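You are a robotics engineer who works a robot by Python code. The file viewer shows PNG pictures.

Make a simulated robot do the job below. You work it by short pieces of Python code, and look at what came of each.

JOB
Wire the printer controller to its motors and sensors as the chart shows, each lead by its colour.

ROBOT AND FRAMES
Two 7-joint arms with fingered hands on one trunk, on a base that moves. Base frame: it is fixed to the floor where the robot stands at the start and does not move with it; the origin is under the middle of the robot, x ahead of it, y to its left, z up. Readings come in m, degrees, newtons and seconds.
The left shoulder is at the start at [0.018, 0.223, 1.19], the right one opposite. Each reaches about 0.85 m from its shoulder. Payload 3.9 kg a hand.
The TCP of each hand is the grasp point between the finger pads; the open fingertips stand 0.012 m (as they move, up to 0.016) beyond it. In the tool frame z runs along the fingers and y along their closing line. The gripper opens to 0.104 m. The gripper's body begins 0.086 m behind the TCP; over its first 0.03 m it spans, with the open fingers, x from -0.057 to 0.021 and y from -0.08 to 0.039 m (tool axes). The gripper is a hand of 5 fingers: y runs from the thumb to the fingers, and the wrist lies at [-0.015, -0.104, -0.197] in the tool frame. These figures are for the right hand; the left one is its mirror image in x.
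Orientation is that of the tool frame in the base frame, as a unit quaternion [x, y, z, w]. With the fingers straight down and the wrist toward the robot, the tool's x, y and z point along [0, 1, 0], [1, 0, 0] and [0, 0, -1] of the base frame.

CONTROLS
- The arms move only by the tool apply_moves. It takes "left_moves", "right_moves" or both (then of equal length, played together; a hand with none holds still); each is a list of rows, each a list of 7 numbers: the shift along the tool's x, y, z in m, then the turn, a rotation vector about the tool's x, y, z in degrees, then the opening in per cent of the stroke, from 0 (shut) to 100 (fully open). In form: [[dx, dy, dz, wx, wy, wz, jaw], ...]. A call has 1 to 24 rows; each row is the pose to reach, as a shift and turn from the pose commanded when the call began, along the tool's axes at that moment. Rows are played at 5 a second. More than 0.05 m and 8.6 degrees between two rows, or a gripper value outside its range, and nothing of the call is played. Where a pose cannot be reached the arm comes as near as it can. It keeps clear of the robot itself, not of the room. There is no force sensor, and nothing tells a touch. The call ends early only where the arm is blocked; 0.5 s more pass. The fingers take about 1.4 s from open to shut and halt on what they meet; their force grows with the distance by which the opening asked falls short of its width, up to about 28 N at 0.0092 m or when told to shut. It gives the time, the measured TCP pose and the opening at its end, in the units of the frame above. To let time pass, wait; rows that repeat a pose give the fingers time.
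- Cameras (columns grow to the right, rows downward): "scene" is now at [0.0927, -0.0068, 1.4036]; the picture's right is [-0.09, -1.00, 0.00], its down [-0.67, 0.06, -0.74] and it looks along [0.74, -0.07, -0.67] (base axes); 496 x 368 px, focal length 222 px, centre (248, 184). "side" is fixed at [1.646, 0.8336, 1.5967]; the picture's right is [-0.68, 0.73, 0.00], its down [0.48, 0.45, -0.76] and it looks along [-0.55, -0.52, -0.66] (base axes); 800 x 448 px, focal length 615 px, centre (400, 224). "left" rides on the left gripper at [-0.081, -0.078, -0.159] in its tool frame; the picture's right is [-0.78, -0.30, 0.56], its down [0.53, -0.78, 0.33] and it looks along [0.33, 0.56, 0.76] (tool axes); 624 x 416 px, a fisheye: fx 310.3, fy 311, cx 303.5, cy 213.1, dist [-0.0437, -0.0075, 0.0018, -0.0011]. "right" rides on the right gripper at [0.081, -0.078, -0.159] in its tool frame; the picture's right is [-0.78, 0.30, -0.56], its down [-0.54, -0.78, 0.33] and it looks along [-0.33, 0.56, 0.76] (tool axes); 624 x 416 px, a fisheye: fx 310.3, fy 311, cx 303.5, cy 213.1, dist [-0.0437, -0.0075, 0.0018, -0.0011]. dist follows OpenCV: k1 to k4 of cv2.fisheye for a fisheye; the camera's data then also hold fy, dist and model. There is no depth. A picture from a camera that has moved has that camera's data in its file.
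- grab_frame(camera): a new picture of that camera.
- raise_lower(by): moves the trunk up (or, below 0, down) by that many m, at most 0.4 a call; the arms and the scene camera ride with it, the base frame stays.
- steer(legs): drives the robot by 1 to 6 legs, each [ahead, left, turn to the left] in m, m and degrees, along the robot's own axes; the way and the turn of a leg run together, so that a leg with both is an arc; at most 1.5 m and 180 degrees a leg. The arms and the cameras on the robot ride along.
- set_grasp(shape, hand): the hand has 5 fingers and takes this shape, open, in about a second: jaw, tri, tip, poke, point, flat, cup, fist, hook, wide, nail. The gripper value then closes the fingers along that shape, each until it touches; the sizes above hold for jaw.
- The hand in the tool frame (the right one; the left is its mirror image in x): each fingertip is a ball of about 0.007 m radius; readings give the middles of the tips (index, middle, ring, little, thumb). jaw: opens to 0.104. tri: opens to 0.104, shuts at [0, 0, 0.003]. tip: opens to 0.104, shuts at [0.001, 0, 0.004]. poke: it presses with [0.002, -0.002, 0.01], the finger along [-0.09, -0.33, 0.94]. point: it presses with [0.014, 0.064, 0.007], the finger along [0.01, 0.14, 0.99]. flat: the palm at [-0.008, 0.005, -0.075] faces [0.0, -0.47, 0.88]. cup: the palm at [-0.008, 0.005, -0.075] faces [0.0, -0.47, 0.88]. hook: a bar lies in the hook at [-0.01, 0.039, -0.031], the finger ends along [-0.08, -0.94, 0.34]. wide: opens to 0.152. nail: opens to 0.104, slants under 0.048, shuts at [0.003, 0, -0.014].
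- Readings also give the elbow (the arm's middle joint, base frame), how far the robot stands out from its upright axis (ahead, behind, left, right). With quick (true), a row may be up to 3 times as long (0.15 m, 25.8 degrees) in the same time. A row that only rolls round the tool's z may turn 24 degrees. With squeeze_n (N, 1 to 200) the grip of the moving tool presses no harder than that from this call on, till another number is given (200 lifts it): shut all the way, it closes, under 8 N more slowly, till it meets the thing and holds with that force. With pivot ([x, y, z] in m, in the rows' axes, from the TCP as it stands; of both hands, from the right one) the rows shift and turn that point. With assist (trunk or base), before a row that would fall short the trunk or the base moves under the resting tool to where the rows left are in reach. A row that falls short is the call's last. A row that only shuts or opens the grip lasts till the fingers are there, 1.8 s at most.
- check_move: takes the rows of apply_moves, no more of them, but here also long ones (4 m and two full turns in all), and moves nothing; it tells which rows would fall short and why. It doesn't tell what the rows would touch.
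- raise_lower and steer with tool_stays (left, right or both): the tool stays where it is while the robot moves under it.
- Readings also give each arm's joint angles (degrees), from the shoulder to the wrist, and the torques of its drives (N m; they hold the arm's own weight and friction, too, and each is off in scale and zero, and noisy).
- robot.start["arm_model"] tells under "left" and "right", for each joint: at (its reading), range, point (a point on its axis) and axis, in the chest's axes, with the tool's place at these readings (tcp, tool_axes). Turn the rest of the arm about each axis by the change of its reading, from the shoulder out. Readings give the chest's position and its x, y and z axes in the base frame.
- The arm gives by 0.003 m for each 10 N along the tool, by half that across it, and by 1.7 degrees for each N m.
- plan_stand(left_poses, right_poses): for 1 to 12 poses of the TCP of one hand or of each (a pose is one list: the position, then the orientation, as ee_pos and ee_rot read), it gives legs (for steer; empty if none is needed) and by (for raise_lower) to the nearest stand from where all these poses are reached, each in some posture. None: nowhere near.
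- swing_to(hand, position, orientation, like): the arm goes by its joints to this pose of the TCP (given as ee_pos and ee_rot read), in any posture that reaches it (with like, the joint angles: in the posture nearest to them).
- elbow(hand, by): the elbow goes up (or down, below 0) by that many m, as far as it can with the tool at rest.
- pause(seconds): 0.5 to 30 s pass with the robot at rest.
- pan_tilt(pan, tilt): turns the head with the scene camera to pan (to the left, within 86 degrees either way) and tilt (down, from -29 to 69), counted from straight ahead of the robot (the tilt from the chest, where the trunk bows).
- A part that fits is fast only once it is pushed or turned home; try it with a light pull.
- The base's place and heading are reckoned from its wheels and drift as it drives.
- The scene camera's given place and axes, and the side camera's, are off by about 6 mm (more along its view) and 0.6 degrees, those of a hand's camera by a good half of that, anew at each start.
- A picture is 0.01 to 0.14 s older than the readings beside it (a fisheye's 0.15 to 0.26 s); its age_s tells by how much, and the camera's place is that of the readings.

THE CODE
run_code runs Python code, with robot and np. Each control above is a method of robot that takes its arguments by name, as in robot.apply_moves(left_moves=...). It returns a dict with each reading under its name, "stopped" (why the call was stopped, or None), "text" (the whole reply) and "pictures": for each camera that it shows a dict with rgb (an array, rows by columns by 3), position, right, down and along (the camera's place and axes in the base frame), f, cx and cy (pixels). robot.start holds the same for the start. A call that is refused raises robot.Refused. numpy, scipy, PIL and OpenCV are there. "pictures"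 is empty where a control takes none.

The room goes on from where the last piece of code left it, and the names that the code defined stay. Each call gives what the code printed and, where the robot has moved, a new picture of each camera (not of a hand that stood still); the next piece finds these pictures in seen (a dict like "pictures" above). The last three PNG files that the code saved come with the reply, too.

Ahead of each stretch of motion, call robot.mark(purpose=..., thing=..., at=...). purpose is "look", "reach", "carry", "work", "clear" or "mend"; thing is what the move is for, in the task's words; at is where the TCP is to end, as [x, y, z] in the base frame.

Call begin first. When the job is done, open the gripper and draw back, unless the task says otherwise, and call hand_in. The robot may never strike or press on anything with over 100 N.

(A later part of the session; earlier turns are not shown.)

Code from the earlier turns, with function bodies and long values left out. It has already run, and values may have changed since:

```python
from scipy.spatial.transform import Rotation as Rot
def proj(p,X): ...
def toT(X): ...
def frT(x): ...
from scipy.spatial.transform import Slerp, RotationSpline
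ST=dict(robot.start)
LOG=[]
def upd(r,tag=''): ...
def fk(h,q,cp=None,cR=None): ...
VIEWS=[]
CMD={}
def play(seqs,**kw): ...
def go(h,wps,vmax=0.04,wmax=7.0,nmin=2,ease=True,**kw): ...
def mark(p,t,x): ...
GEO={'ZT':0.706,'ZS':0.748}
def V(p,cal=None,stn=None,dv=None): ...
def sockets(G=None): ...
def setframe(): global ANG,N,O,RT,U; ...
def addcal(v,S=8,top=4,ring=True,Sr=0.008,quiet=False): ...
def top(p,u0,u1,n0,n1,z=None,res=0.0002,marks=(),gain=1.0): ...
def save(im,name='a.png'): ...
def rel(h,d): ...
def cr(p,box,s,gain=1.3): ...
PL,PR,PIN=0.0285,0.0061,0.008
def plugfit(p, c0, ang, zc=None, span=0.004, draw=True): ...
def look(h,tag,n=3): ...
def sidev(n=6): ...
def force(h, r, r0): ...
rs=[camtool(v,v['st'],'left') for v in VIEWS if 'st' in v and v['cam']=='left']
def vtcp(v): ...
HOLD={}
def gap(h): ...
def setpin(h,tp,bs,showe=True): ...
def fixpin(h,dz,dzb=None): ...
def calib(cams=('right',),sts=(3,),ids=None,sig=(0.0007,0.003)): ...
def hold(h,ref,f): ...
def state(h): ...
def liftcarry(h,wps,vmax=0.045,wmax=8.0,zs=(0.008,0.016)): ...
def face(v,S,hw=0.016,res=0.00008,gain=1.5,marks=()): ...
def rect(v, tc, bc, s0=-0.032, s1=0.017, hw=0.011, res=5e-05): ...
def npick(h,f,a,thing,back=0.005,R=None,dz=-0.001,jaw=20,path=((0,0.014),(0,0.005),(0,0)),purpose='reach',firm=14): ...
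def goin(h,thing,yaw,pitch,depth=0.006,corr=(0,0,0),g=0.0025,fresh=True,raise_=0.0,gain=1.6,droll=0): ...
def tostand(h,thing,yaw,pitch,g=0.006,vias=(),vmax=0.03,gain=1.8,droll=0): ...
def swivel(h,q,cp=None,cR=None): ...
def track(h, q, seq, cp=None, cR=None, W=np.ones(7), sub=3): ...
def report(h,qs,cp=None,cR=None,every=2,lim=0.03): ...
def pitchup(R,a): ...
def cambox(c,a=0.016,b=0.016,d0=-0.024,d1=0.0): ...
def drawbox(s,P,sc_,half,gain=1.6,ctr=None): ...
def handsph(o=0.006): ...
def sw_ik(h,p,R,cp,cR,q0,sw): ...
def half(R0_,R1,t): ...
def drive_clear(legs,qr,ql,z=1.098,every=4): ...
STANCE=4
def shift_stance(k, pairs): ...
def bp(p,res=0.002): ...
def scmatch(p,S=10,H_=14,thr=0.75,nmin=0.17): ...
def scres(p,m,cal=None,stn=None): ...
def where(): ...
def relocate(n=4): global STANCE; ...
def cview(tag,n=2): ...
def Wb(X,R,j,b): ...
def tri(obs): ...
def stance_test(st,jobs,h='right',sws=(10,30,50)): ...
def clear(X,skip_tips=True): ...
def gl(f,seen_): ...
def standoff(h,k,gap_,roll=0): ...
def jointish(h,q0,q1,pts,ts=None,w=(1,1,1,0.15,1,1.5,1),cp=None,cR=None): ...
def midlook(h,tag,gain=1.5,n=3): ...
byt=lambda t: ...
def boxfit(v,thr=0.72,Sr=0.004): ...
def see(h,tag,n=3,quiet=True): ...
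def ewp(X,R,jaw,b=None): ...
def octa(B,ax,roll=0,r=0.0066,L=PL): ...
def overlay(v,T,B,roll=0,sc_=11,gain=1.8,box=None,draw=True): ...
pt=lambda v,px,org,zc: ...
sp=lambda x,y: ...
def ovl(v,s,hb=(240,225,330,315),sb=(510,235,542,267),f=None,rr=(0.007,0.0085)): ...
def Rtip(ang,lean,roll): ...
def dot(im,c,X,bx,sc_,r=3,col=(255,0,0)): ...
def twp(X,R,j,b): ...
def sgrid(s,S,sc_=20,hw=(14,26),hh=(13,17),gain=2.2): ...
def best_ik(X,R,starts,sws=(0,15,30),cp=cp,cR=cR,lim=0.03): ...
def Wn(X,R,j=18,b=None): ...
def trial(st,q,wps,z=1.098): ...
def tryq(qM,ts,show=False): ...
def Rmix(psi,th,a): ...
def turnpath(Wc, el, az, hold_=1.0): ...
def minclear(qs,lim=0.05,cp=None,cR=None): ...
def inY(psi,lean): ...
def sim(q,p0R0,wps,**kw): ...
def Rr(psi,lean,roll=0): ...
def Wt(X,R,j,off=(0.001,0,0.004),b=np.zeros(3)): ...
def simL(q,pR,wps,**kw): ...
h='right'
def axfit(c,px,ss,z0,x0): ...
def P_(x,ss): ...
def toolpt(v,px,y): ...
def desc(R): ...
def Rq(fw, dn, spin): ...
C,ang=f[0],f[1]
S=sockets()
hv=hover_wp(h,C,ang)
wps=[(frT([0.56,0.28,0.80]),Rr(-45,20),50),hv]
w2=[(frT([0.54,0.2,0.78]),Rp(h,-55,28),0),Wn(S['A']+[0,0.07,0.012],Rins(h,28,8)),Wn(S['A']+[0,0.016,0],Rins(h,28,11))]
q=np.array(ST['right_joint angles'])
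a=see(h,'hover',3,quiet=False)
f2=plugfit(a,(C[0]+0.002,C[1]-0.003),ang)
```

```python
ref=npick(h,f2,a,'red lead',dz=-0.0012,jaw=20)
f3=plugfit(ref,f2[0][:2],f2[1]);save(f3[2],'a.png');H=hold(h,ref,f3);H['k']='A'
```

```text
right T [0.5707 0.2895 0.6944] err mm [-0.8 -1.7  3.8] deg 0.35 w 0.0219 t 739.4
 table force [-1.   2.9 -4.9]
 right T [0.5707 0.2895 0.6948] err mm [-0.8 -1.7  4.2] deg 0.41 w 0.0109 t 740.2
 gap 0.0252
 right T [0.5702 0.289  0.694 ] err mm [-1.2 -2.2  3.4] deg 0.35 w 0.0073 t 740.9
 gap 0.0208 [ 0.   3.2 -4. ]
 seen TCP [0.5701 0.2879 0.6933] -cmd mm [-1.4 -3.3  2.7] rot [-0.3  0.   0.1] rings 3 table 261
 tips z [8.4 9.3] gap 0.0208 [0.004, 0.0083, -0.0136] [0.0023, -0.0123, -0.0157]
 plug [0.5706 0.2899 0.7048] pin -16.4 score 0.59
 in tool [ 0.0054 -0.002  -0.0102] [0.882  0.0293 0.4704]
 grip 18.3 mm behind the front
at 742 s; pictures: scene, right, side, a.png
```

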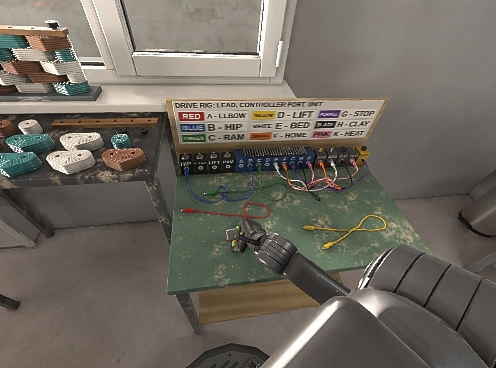

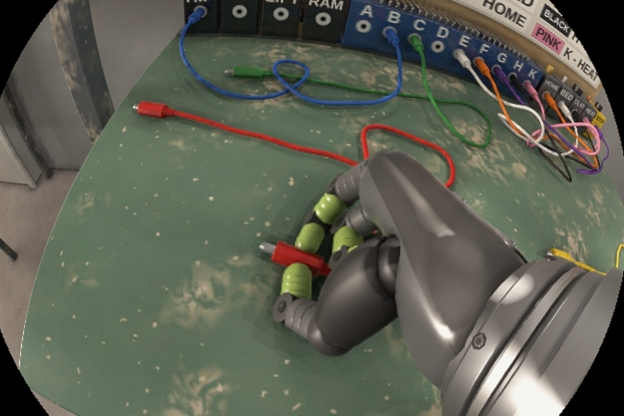

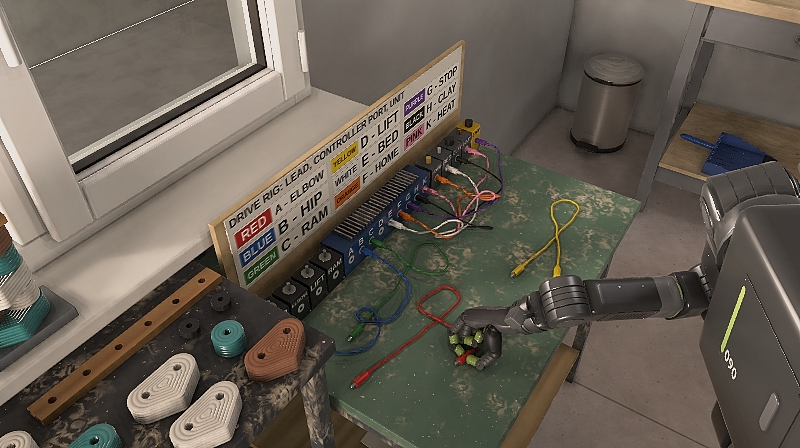

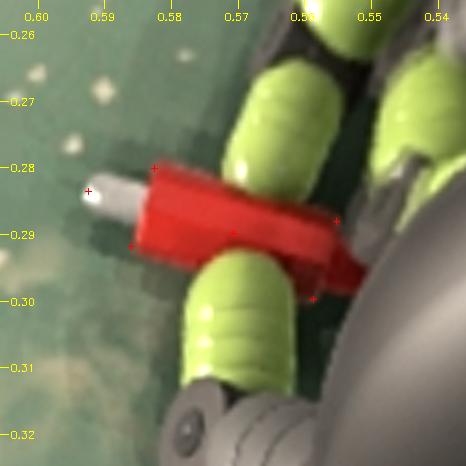

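```python
for x_ in VIEWS:
    if x_['tag']=='ref' and x_['cam']=='right':
        t=np.array(x_['st']['right_fingertips']);p_,R_=vtcp(x_);T_=p_+t@R_.T
        nx=[y for y in VIEWS[x_['id']+1:x_['id']+3]]
        print(x_['id'],x_['st']['right_shape'],x_['st']['right_gripper_width'],round(np.linalg.norm(t[0]-t[4]),4),((T_[[0,4],2]-GEO['ZT'])*1000).round(1),[(y['tag'],y['st']['right_gripper_width']) for y in nx])
rs=[robot.grab_frame(camera='right') for _ in range(1)];print(rs[0]['right_fingertips'],rs[0]['right_gripper_width'])
```

```text
112 nail 0.0124 0.0258 [ 9.9 10.9] [('HOMEstand', 0.0066), ('fresh', 0.0066)]
128 nail 0.0076 0.0237 [8.  9.2] [('Fstand', 0.0071), ('fresh', 0.0071)]
135 nail 0.0079 0.0221 [9.1 9.8] [('CLAYstand', 0.006), ('fresh', 0.006)]
146 nail 0.0085 0.0228 [7.7 9.9] [('Hstand', 0.0077), ('fresh', 0.0077)]
153 nail 0.009 0.0217 [ 9.2 10.1] [('HIPmid', 0.0061), ('HIPstand', 0.0062)]
168 nail 0.0083 0.0228 [ 8.9 10.1] [('Cstand', 0.0069), ('in', 0.008)]
187 nail 0.0091 0.0216 [9.1 9.5] [('STOPmid3', 0.0075), ('STOPmid4', 0.0075)]
202 tip 0.0049 0.0249 [ 9.4 12.6] [('tipdown', 0.0229), ('ref', 0.0053)]
204 tip 0.0053 0.0225 [ 9.1 12. ] [('mid', 0.0071), ('Gstand', 0.0051)]
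216 nail 0.0089 0.0233 [8.4 9.5] [('STOPmid', 0.0059), ('STOPstand', 0.0058)]
270 nail 0.0073 0.0208 [8.4 9.3] []
Traceback (most recent call last):
  File "code409", line 6, in <module>
    rs=[robot.grab_frame(camera='right') for _ in range(1)];print(rs[0]['right_fingertips'],rs[0]['right_gripper_width'])
                                                                  ~~~~~^^^^^^^^^^^^^^^^^^^^
KeyError: 'right_fingertips'
at 742 s; pictures: none, as the robot has not moved
```

```python
so=standoff(h,'A',0.008,10);q=np.array(ST['right_joint angles']);sl=Slerp([0,1],Rot.from_matrix([CMD[h][1],so[1]]));Ri=lambda t:sl(t).as_matrix()
ps=toT(so[0]);print(ps)
wps=[(frT([0.555,0.245,0.748]),Ri(0.3),0),(frT([0.527,0.15,0.762]),Ri(0.8),0),(frT(ps+[0.003,0.045,0.014]),so[1],0)]
seq=liftcarry(h,wps,vmax=0.035,wmax=7);qs=track(h,q,seq,sub=1);print(np.array(qs)[:,5].min().round(),qs[-1].round(),swivel(h,qs[-1]),minclear(qs,0.02))
mark('carry','red lead',so[0]);play({h:seq});midlook(h,'Amid');print(ST['right_joint angles'])
```

```text
[0.5062 0.0294 0.7281]
-102.0 [  33.    4.   -1.   80.  -52. -100.  110.] 3.834939390122762 {}
 right T [0.5069 0.0738 0.7442] err mm [-2.3 -0.5  2.1] deg 0.17 w 0.006 t 746.3
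  dv [ 0.4  2.6  0.  -4.1  1.7 -0.9] tab [6, 4] {'D': (0.94, [0.0, 0.1]), 'A': (0.95, [-0.0, -0.1]), 'RAM': (0.97, [-0.0, 0.0]), 'LIFT': (0.97, [-0.0, -0.0])}
 seen TCP [0.5076 0.0737 0.7423] -cmd mm [-1.5 -0.7  0.3] rot [0.1 0.1 0. ] rings 4 table 10
 gap 0.0222 rigid T [0.5117 0.051  0.7533] 0.0 -0.1 cam [0.617 0.082 0.901]
 fingertip shift (tool) mm [-0.7  0.5  0.4]
[33.2, 6.6, -3.5, 81.0, -48.1, -102.0, 111.2]
at 746 s; pictures: scene, right, side, a.png, b.png
```

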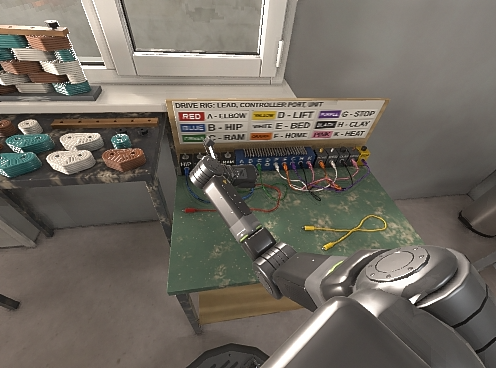

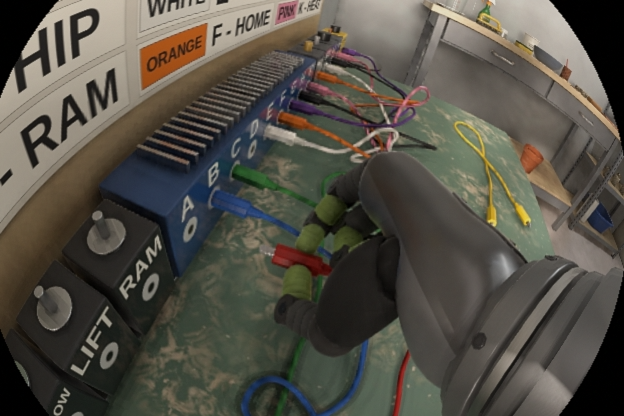

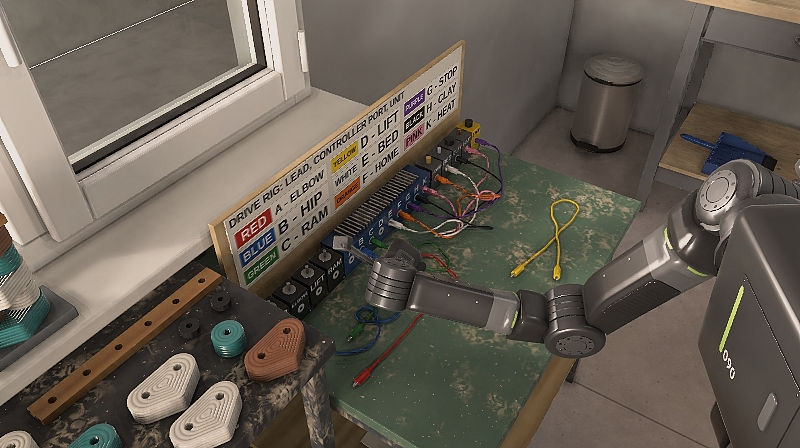

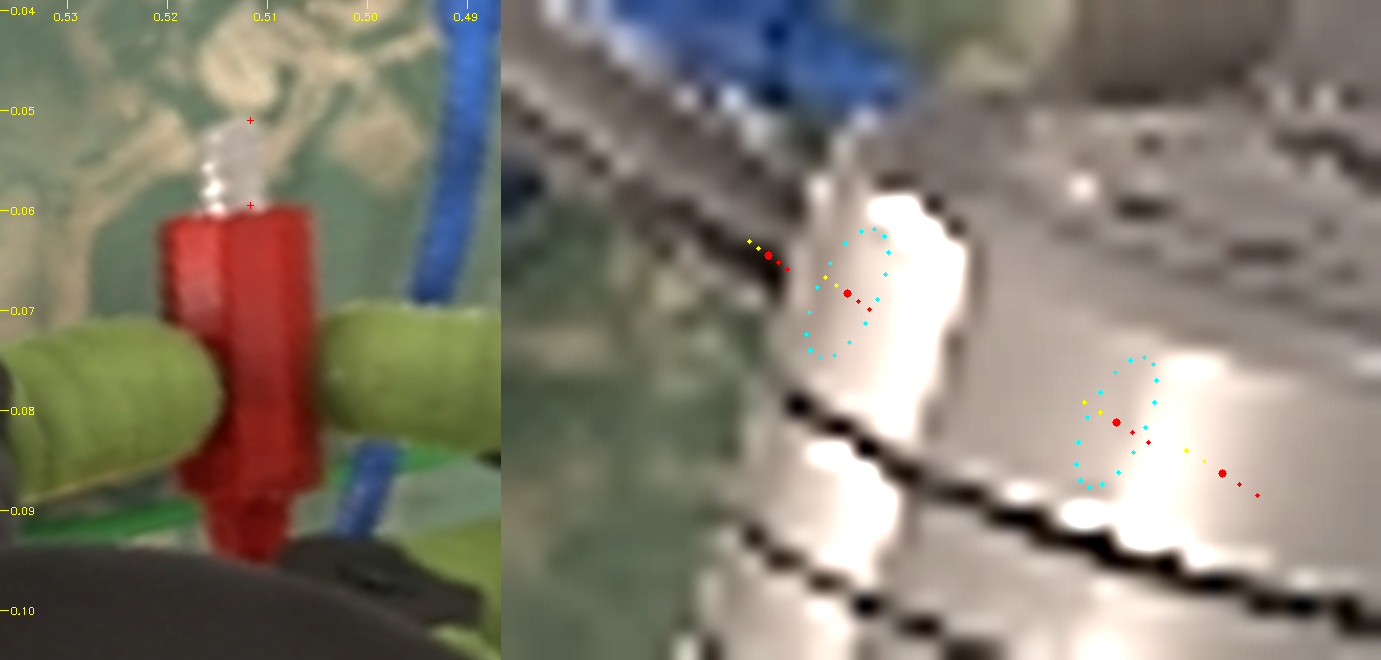

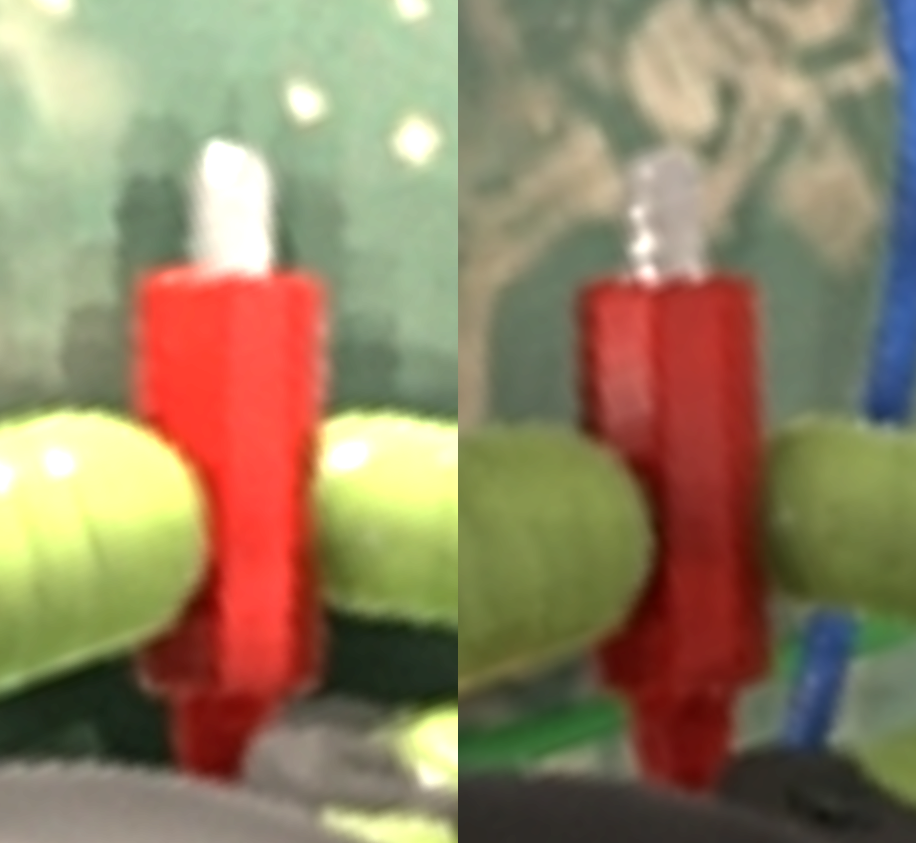

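```python
setpin(h,(233,121),(237,211),showe=False);fixpin(h,-1.9,-1.7);T,B,y_,p_=state(h);print(y_,p_)
tostand(h,'red lead',1.2,-0.5,g=0.005);print(ST['right_joint angles'])
```

```text
tip-socket [ 1.1 50.7 12.6]
1.654706489462424 -1.2522166686264966
 right T [0.5047 0.0287 0.7281] err mm [-3.8 -0.  -1.2] deg 0.36 w 0.006 t 747.6
  dv [ 0.7  0.4  0.1 -0.8  1.6 -0.8] tab [] {'RAM': (0.95, [0.1, 0.0])}
 seen TCP [0.5053 0.028  0.729 ] -cmd mm [-3.3 -0.7 -0.3] rot [0.1 0.2 0.2] rings 1 table 0
 gap 0.0222 [0.0027, 0.0096, -0.0133] [0.0021, -0.0125, -0.0151] tip-socket [-1.6  5.  -0.6] yaw,pitch 0.7 -0.8 cam [0.6152 0.0359 0.8874]
[40.7, 7.2, -2.2, 65.6, -47.5, -95.4, 116.4]
at 748 s; pictures: scene, right, side, a.png, b.png
```

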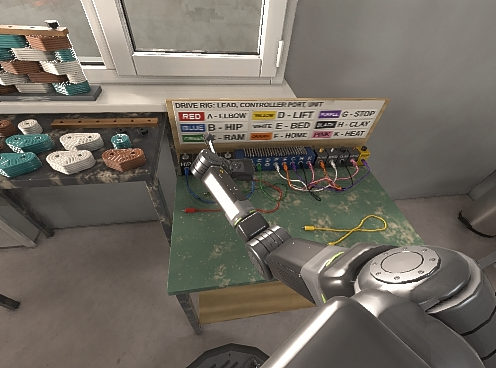

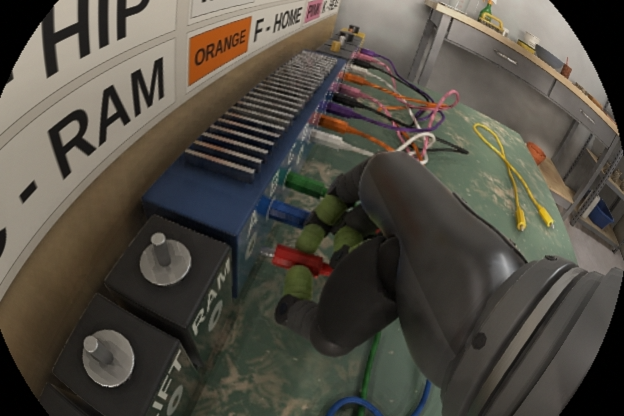

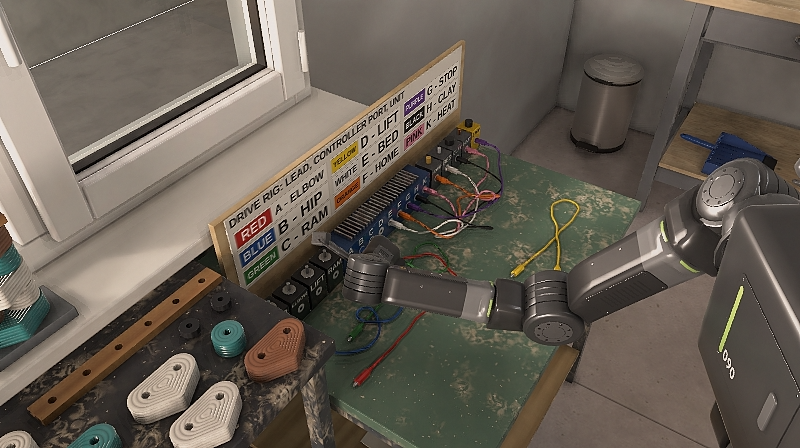

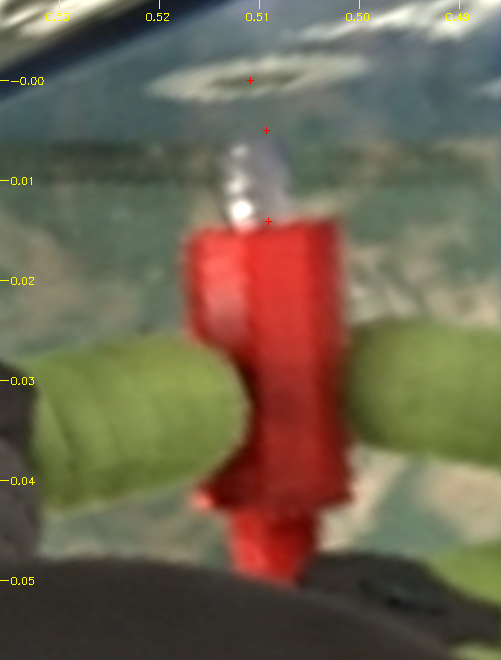

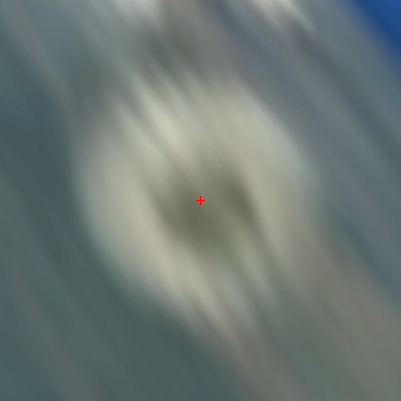

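```python
setpin(h,(254,138),(260,228),showe=False);fixpin(h,-1.2,-0.7);T,B,y_,p_=state(h);print(y_,p_)
goin(h,'red lead',1.3,-2.5,depth=0.0045,fresh=False);save(face(H['v'],S['A'],gain=1.6),'b.png')
```

```text
tip-socket [-1.2  5.6 -1.8]
1.5783751813759594 -3.1289390494599187
 tip-socket [-1.2  5.6 -1.8]
 right T [0.5074 0.0211 0.7307] err mm [-2.9  2.8  0.6] deg 0.45 w 0.0063 t 749.0
 force [-0.  -7.4 -0.3] gap 0.0224
 seen TCP [0.5075 0.0205 0.73  ] -cmd mm [-2.8  2.2 -0.1] rot [0.4 0.1 0.2] rings 1 table 10
 tip-socket [ 0.5 -1.7  0.1]
at 749 s; pictures: scene, right, side, a.png, b.png
```

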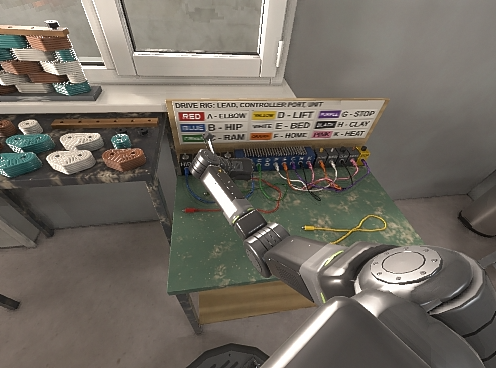

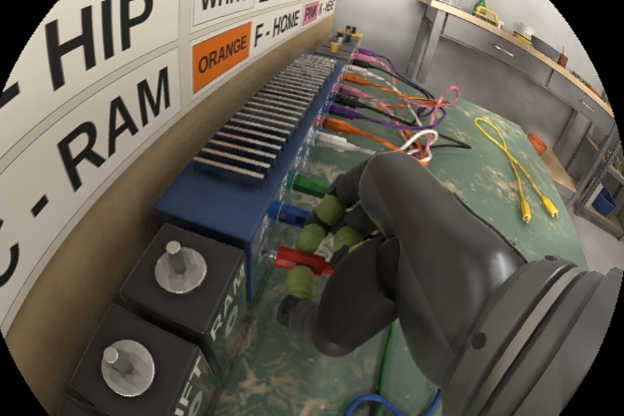

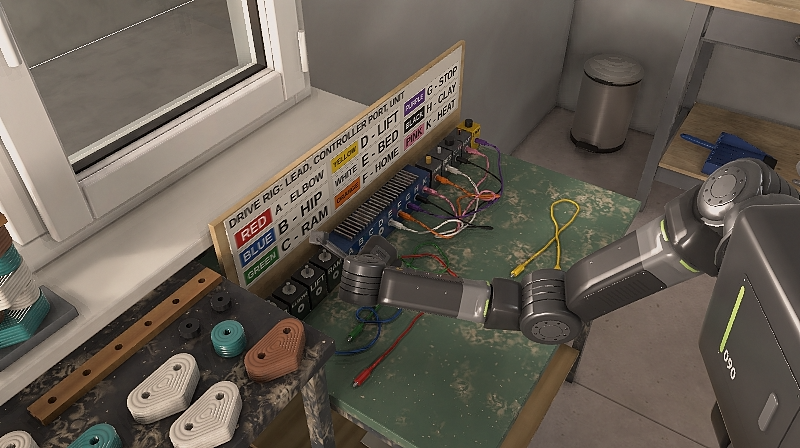

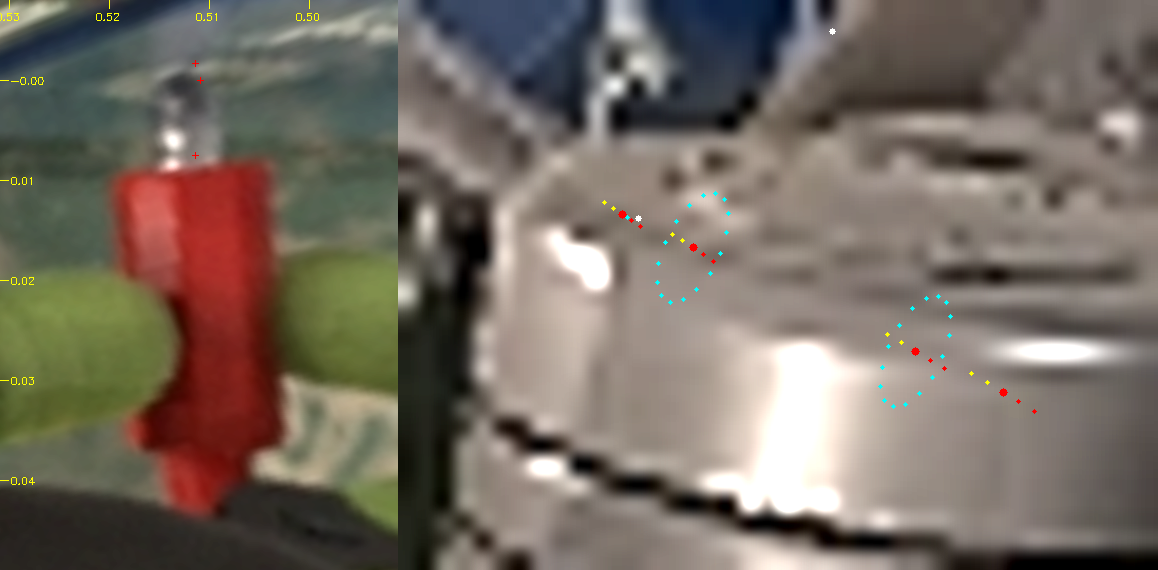

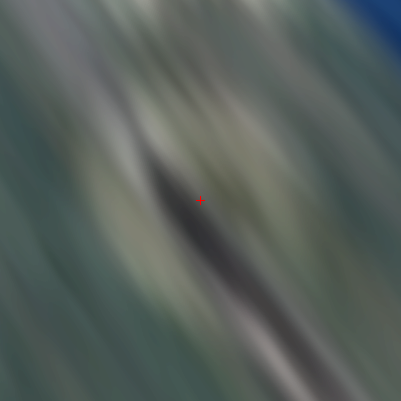

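```python
vi=see(h,'in2',8);vs=[H['ref']]+[x_ for x_ in VIEWS[-8:] if x_['tag'] in('Amid','Astand')]+[vi];print([x_['tag'] for x_ in vs])
ims=[np.clip(rect(x_,H['tip0'],H['base0'],s0=-0.042,s1=0.014,hw=0.012,res=0.00006)*g_,0,255).astype(np.uint8) for x_,g_ in zip(vs,(1.0,1.7,1.8,1.9))]
for im in ims:
    im[:,200,1]=255
save(np.hstack(ims),'a.png');s_=sidev(10);save(cr(s_,(320,225,400,305),12,1.6),'b.png');print(proj(V(s_),S['A']),[x_['st']['right_fingertips'][0::4] for x_ in vs])
```

```text
 seen TCP [0.5074 0.0205 0.73  ] -cmd mm [-2.9  2.2 -0.1] rot [0.4 0.1 0.2] rings 1 table 11
['ref', 'Amid', 'Astand', 'in2']
[351.1494 259.0205] [[[0.004, 0.0083, -0.0136], [0.0023, -0.0123, -0.0157]], [[0.0027, 0.0096, -0.0133], [0.0021, -0.0125, -0.0151]], [[0.0027, 0.0096, -0.0133], [0.0021, -0.0125, -0.0151]], [[0.0044, 0.0087, -0.0129], [0.0014, -0.0134, -0.0147]]]
at 749 s; pictures: a.png, b.png
```

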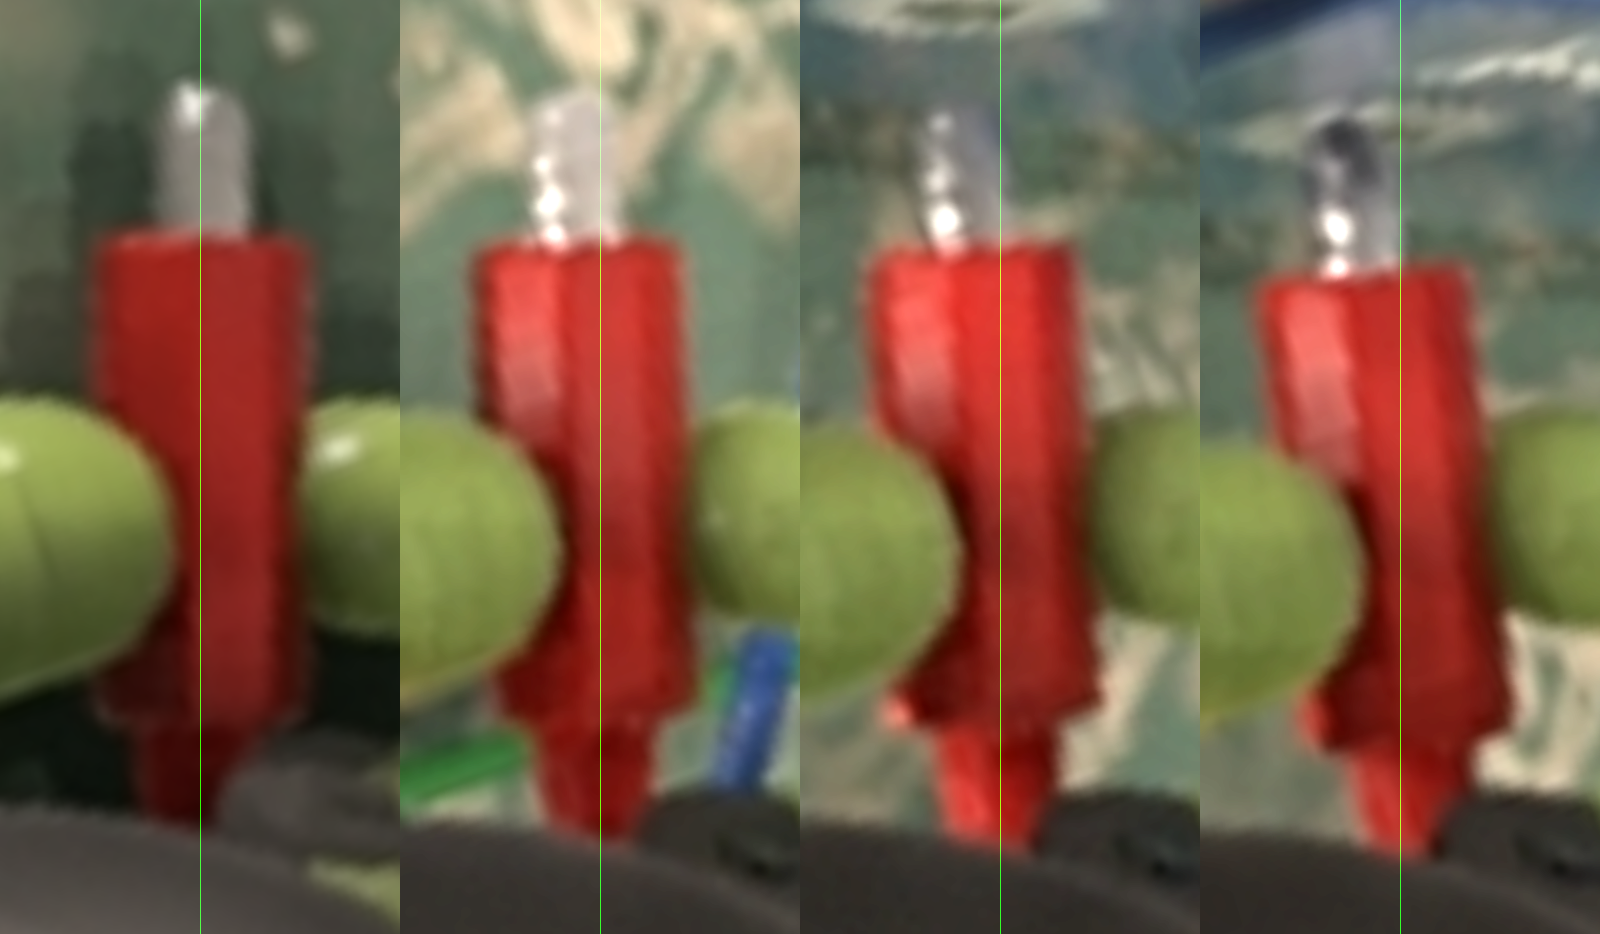

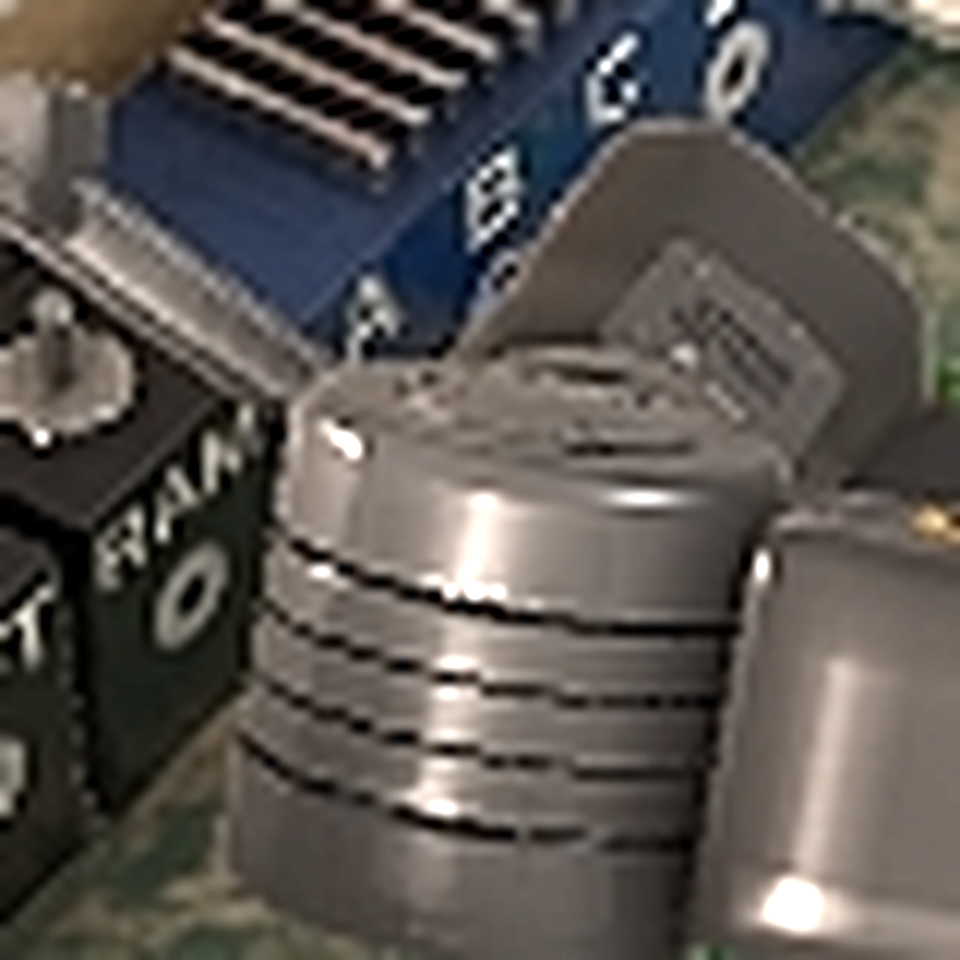

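```python
mark('mend','red lead',rel(h,[-0.002,0.007,-0.0018]))
R=CMD[h][1];play({h:[(rel(h,[0,0.005,0]),R,0),(rel(h,[-0.002,0.007,-0.0018]),R,0)]})
v=see(h,'Aback',6,quiet=False);H['v']=v;T,B,y_,p_=state(h);print((T-S['A'])*1000,y_,p_,gap(h))
zc=H['zc']=S['A'][2];H['org']=(S['A'][0]+0.025,-0.008)
save(top(v,S['A'][0]-0.025,S['A'][0]+0.025,-0.008,0.06,z=zc,res=0.0001,gain=1.8,marks=[S['A']])[:660],'a.png')
ims=[np.clip(rect(x_,H['tip0'],H['base0'],s0=-0.042,s1=0.016,hw=0.012,res=0.00006)*g_,0,255).astype(np.uint8) for x_,g_ in zip((H['ref'],vs[2],v),(1.0,1.8,1.9))]
for im in ims: im[:,200,1]=255
save(np.hstack(ims),'b.png')
```

```text
right T [0.5064 0.0236 0.7292] err mm [-1.9 -1.7  0.9] deg 0.42 w 0.0049 t 750.0
  dv [ 0.4  0.3  0.1 -0.6  0.3 -1.1] tab [4, 4, 4] {'RAM': (0.95, [-0.1, -0.0])}
 seen TCP [0.5068 0.0244 0.7285] -cmd mm [-1.5 -0.9  0.2] rot [0.2 0.1 0.3] rings 1 table 12
[-0.1976  2.2727 -1.2613] 0.3985511114618211 -0.6925156979726993 0.0214
at 750 s; pictures: scene, right, side, a.png, b.png
```

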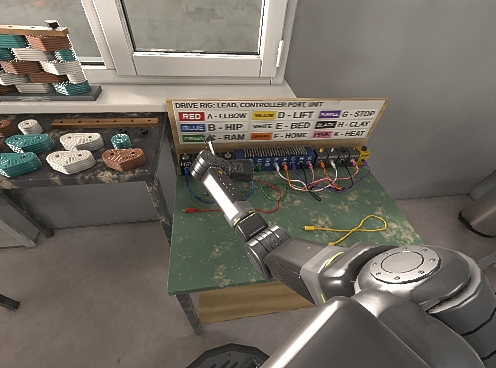

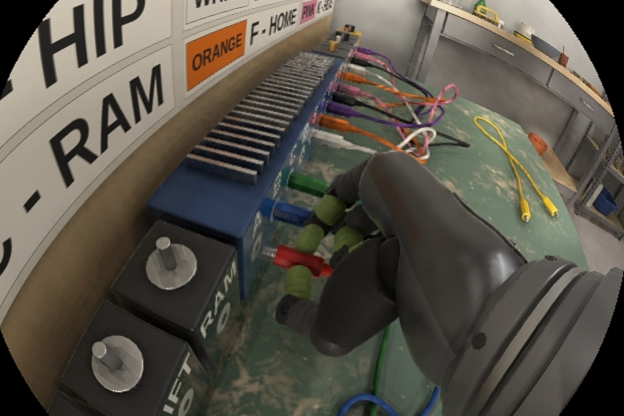

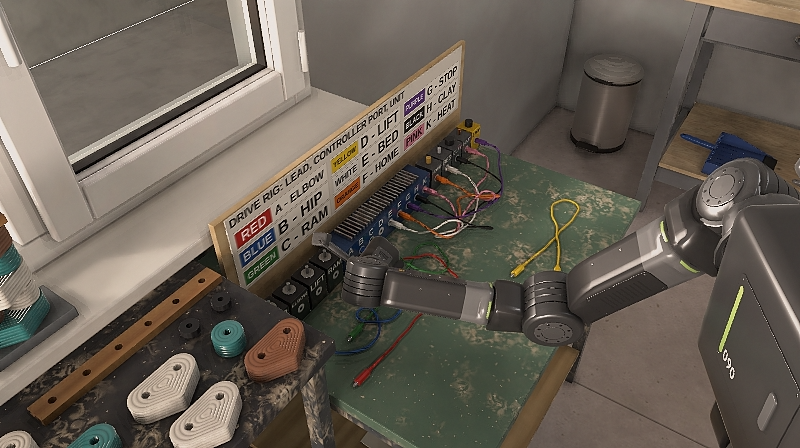

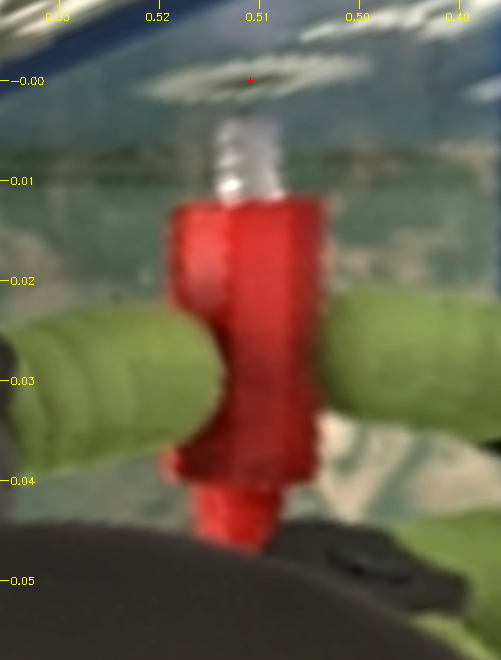

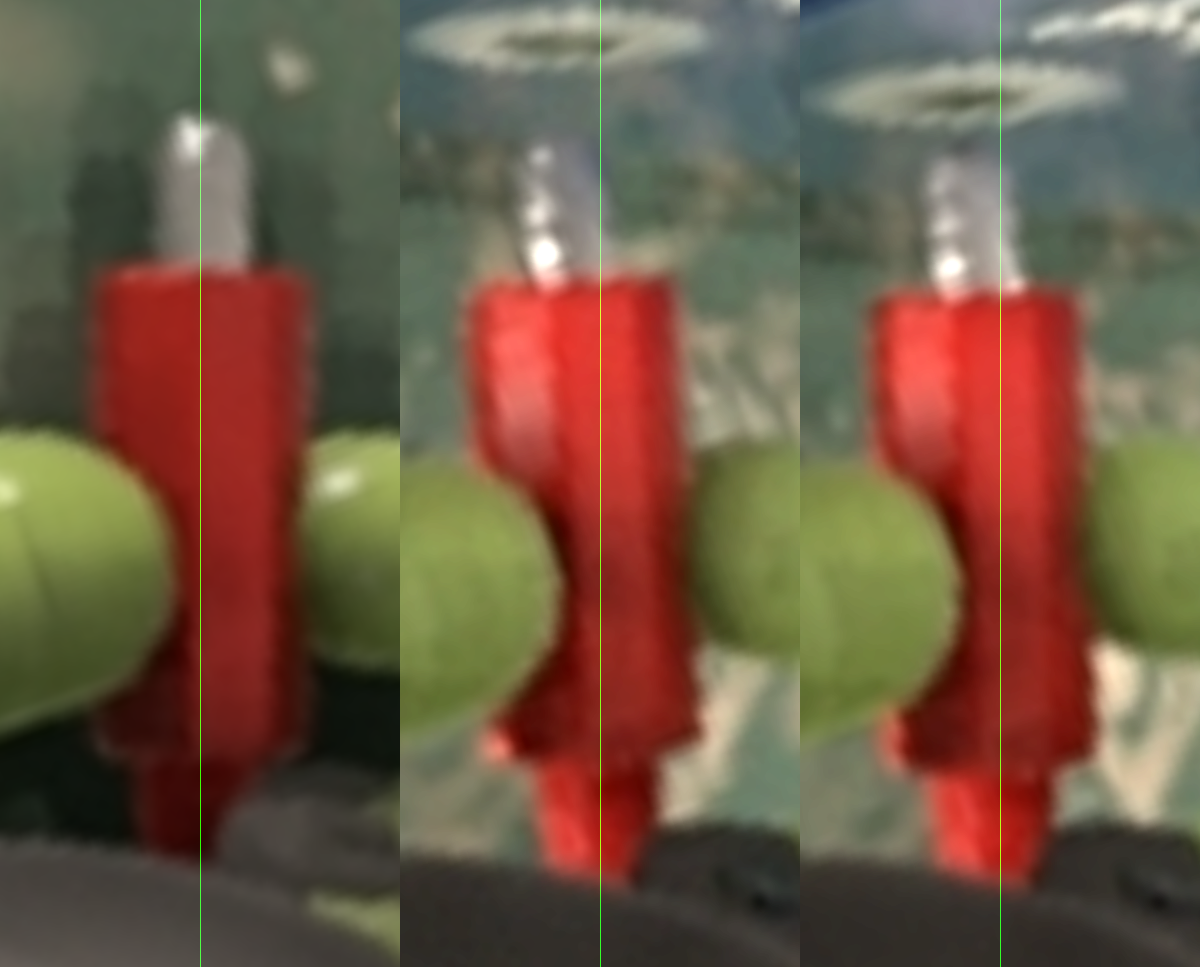

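```python
mark('work','red lead',rel(h,[0,-0.009,0]))
play({h:[(rel(h,[0.0004,-0.0028,-0.0004]),R,0)]})
def chkview(tag,gain=1.8,n=5):
    H=HOLD[h];Sk=sockets()[H['k']];v=see(h,tag,n);H['v']=v;T,B,y_,p_=state(h);print(' model tip',((T-Sk)*1000).round(1),round(y_,1),round(p_,1),gap(h))
    H['zc']=Sk[2];H['org']=(Sk[0]+0.025,-0.008)
    save(np.hstack([top(v,Sk[0]-0.025,Sk[0]+0.025,-0.008,0.06,z=Sk[2],res=0.0001,gain=gain,marks=[Sk])[:660,:498],top(v,Sk[0]-0.0125,Sk[0]+0.0125,-0.005,0.03,z=Sk[2],res=0.00005,gain=gain,marks=[Sk])[:660,:498]]),'a.png');return v
v=chkview('Anear')
```

```text
right T [0.5066 0.0211 0.7303] err mm [-2.1 -1.5  2.4] deg 0.42 w 0.0051 t 750.5
 seen TCP [0.5064 0.0243 0.7281] -cmd mm [-2.3  1.8  0.2] rot [0.4 0.1 0.2] rings 1 table 13
 model tip [-0.7  2.1 -1.8] 0.3 -0.9 0.0225
at 751 s; pictures: scene, side, a.png
```

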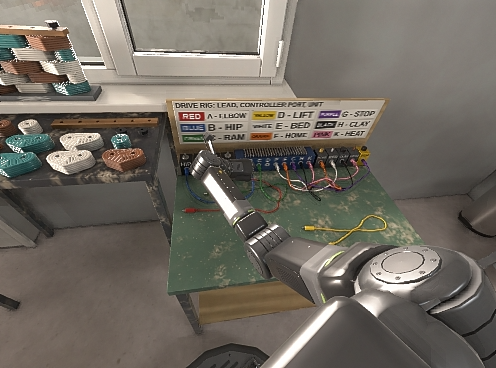

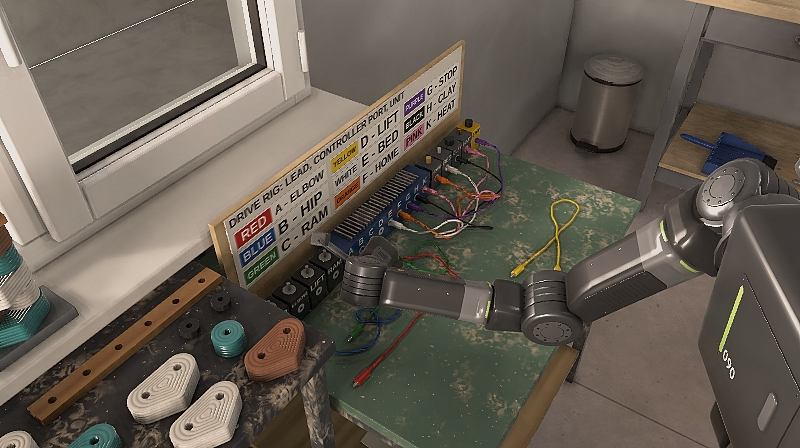

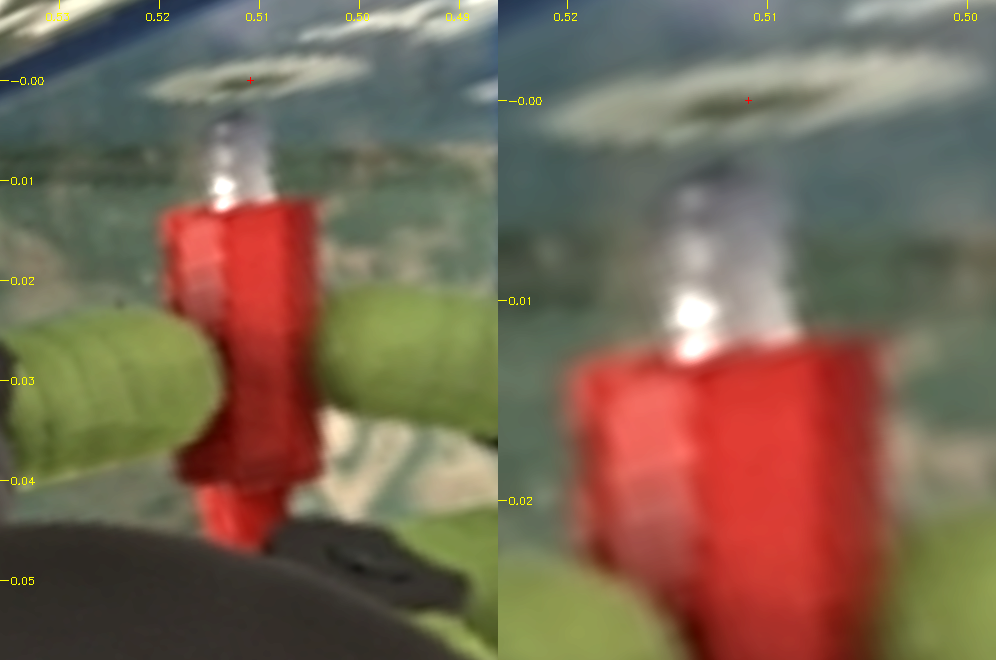

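```python
play({h:[(rel(h,[-0.0006,-0.002,0]),R,0),(rel(h,[-0.0006,-0.004,0]),R,0),(rel(h,[-0.0006,-0.0055,0]),R,0)]});H['F']=force(h,ST,H['r0']);print(H['F'])
v=chkview('Ain')
```

```text
right T [0.5064 0.0191 0.7288] err mm [-1.7  2.   0.9] deg 0.38 w 0.006 t 751.6
[ 0.1 -5.9 -2.4]
 seen TCP [0.5055 0.0188 0.7283] -cmd mm [-2.5  1.8  0.5] rot [0.1 0.3 0.1] rings 1 table 14
 model tip [-1.5 -3.4 -1.4] 0.2 -0.6 0.0217
at 752 s; pictures: scene, right, side, a.png
```

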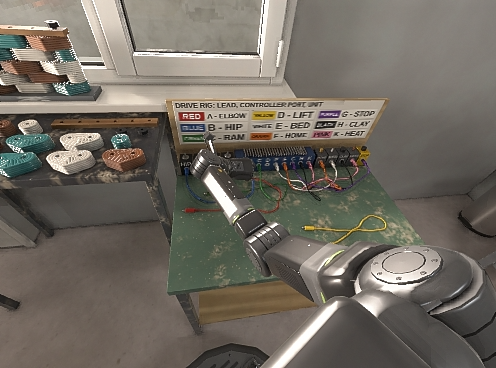

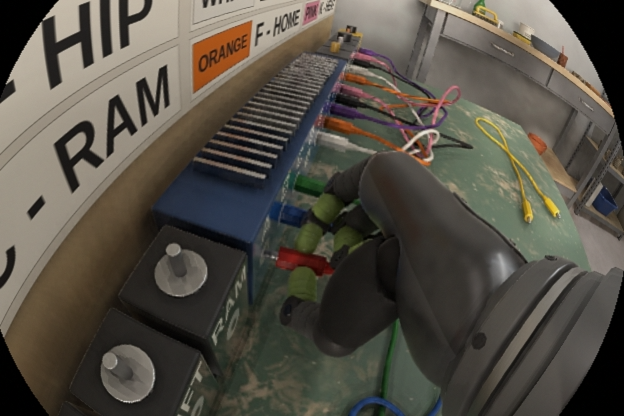

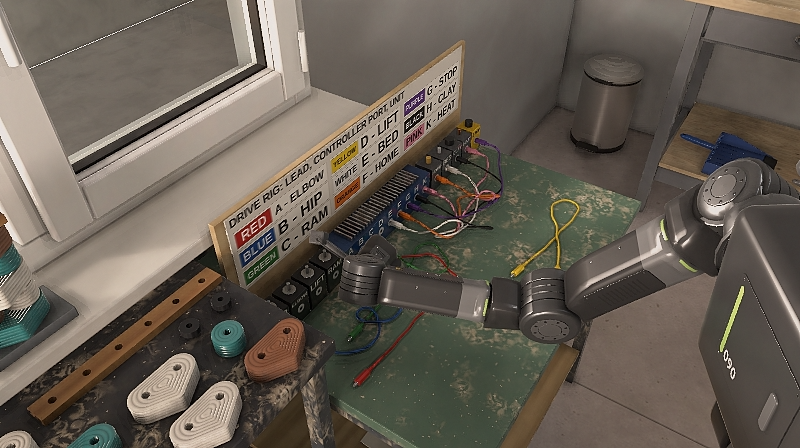

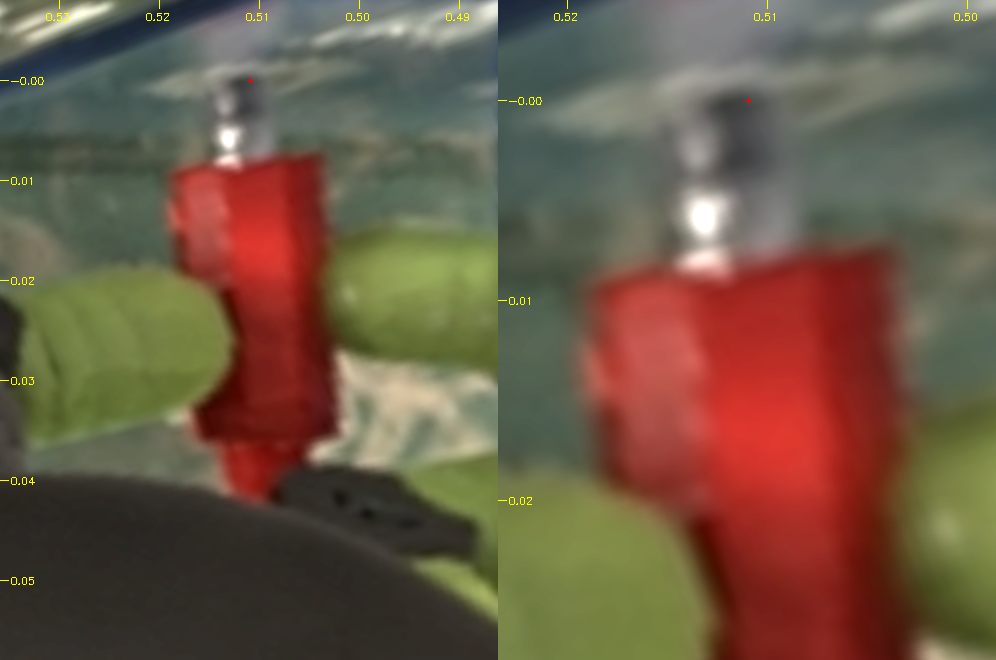

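```python
L_=[x_ for x_ in VIEWS if x_['tag']=='in' and x_['cam']=='right'];ims=[]
for x_ in L_+[v]:
    p_,R_=vtcp(x_);k=min(S,key=lambda k:abs(S[k][0]-p_[0]))
    if k in('B','HIP','C','A'):
        Sk=S[k];print(x_['id'],k,(p_-Sk).round(4),V(x_)['position'].round(3));ims.append(top(x_,Sk[0]-0.0125,Sk[0]+0.0125,-0.005,0.042,z=Sk[2],res=0.00007,gain=1.8,marks=[Sk])[:660,:355])
save(np.hstack(ims),'a.png')
for t,r in LOG[-4:]: print(r['time_s'],force(h,r,H['r0']),r['right_fingertips'][0::4])
```

```text
156 HIP [ 0.0046  0.0219 -0.0089] [0.666 0.011 0.915]
170 C [ 0.0038  0.0216 -0.0101] [0.444 0.017 0.922]
273 A [-0.0034  0.0205 -0.0088] [0.618 0.032 0.888]
277 A [-0.0054  0.0188 -0.0105] [0.616 0.031 0.886]
749.0 [-0.  -7.4 -0.3] [[0.0044, 0.0087, -0.0129], [0.0014, -0.0134, -0.0147]]
750.0 [-0.1  0.4  0.5] [[0.0044, 0.0087, -0.0129], [0.0016, -0.0124, -0.0153]]
750.5 [-1.6 -1.6 -0.9] [[0.0044, 0.0087, -0.0129], [0.0004, -0.0133, -0.0151]]
751.6 [ 0.1 -5.9 -2.4] [[0.0044, 0.0087, -0.0129], [0.0002, -0.0125, -0.015]]
at 752 s; pictures: a.png
```

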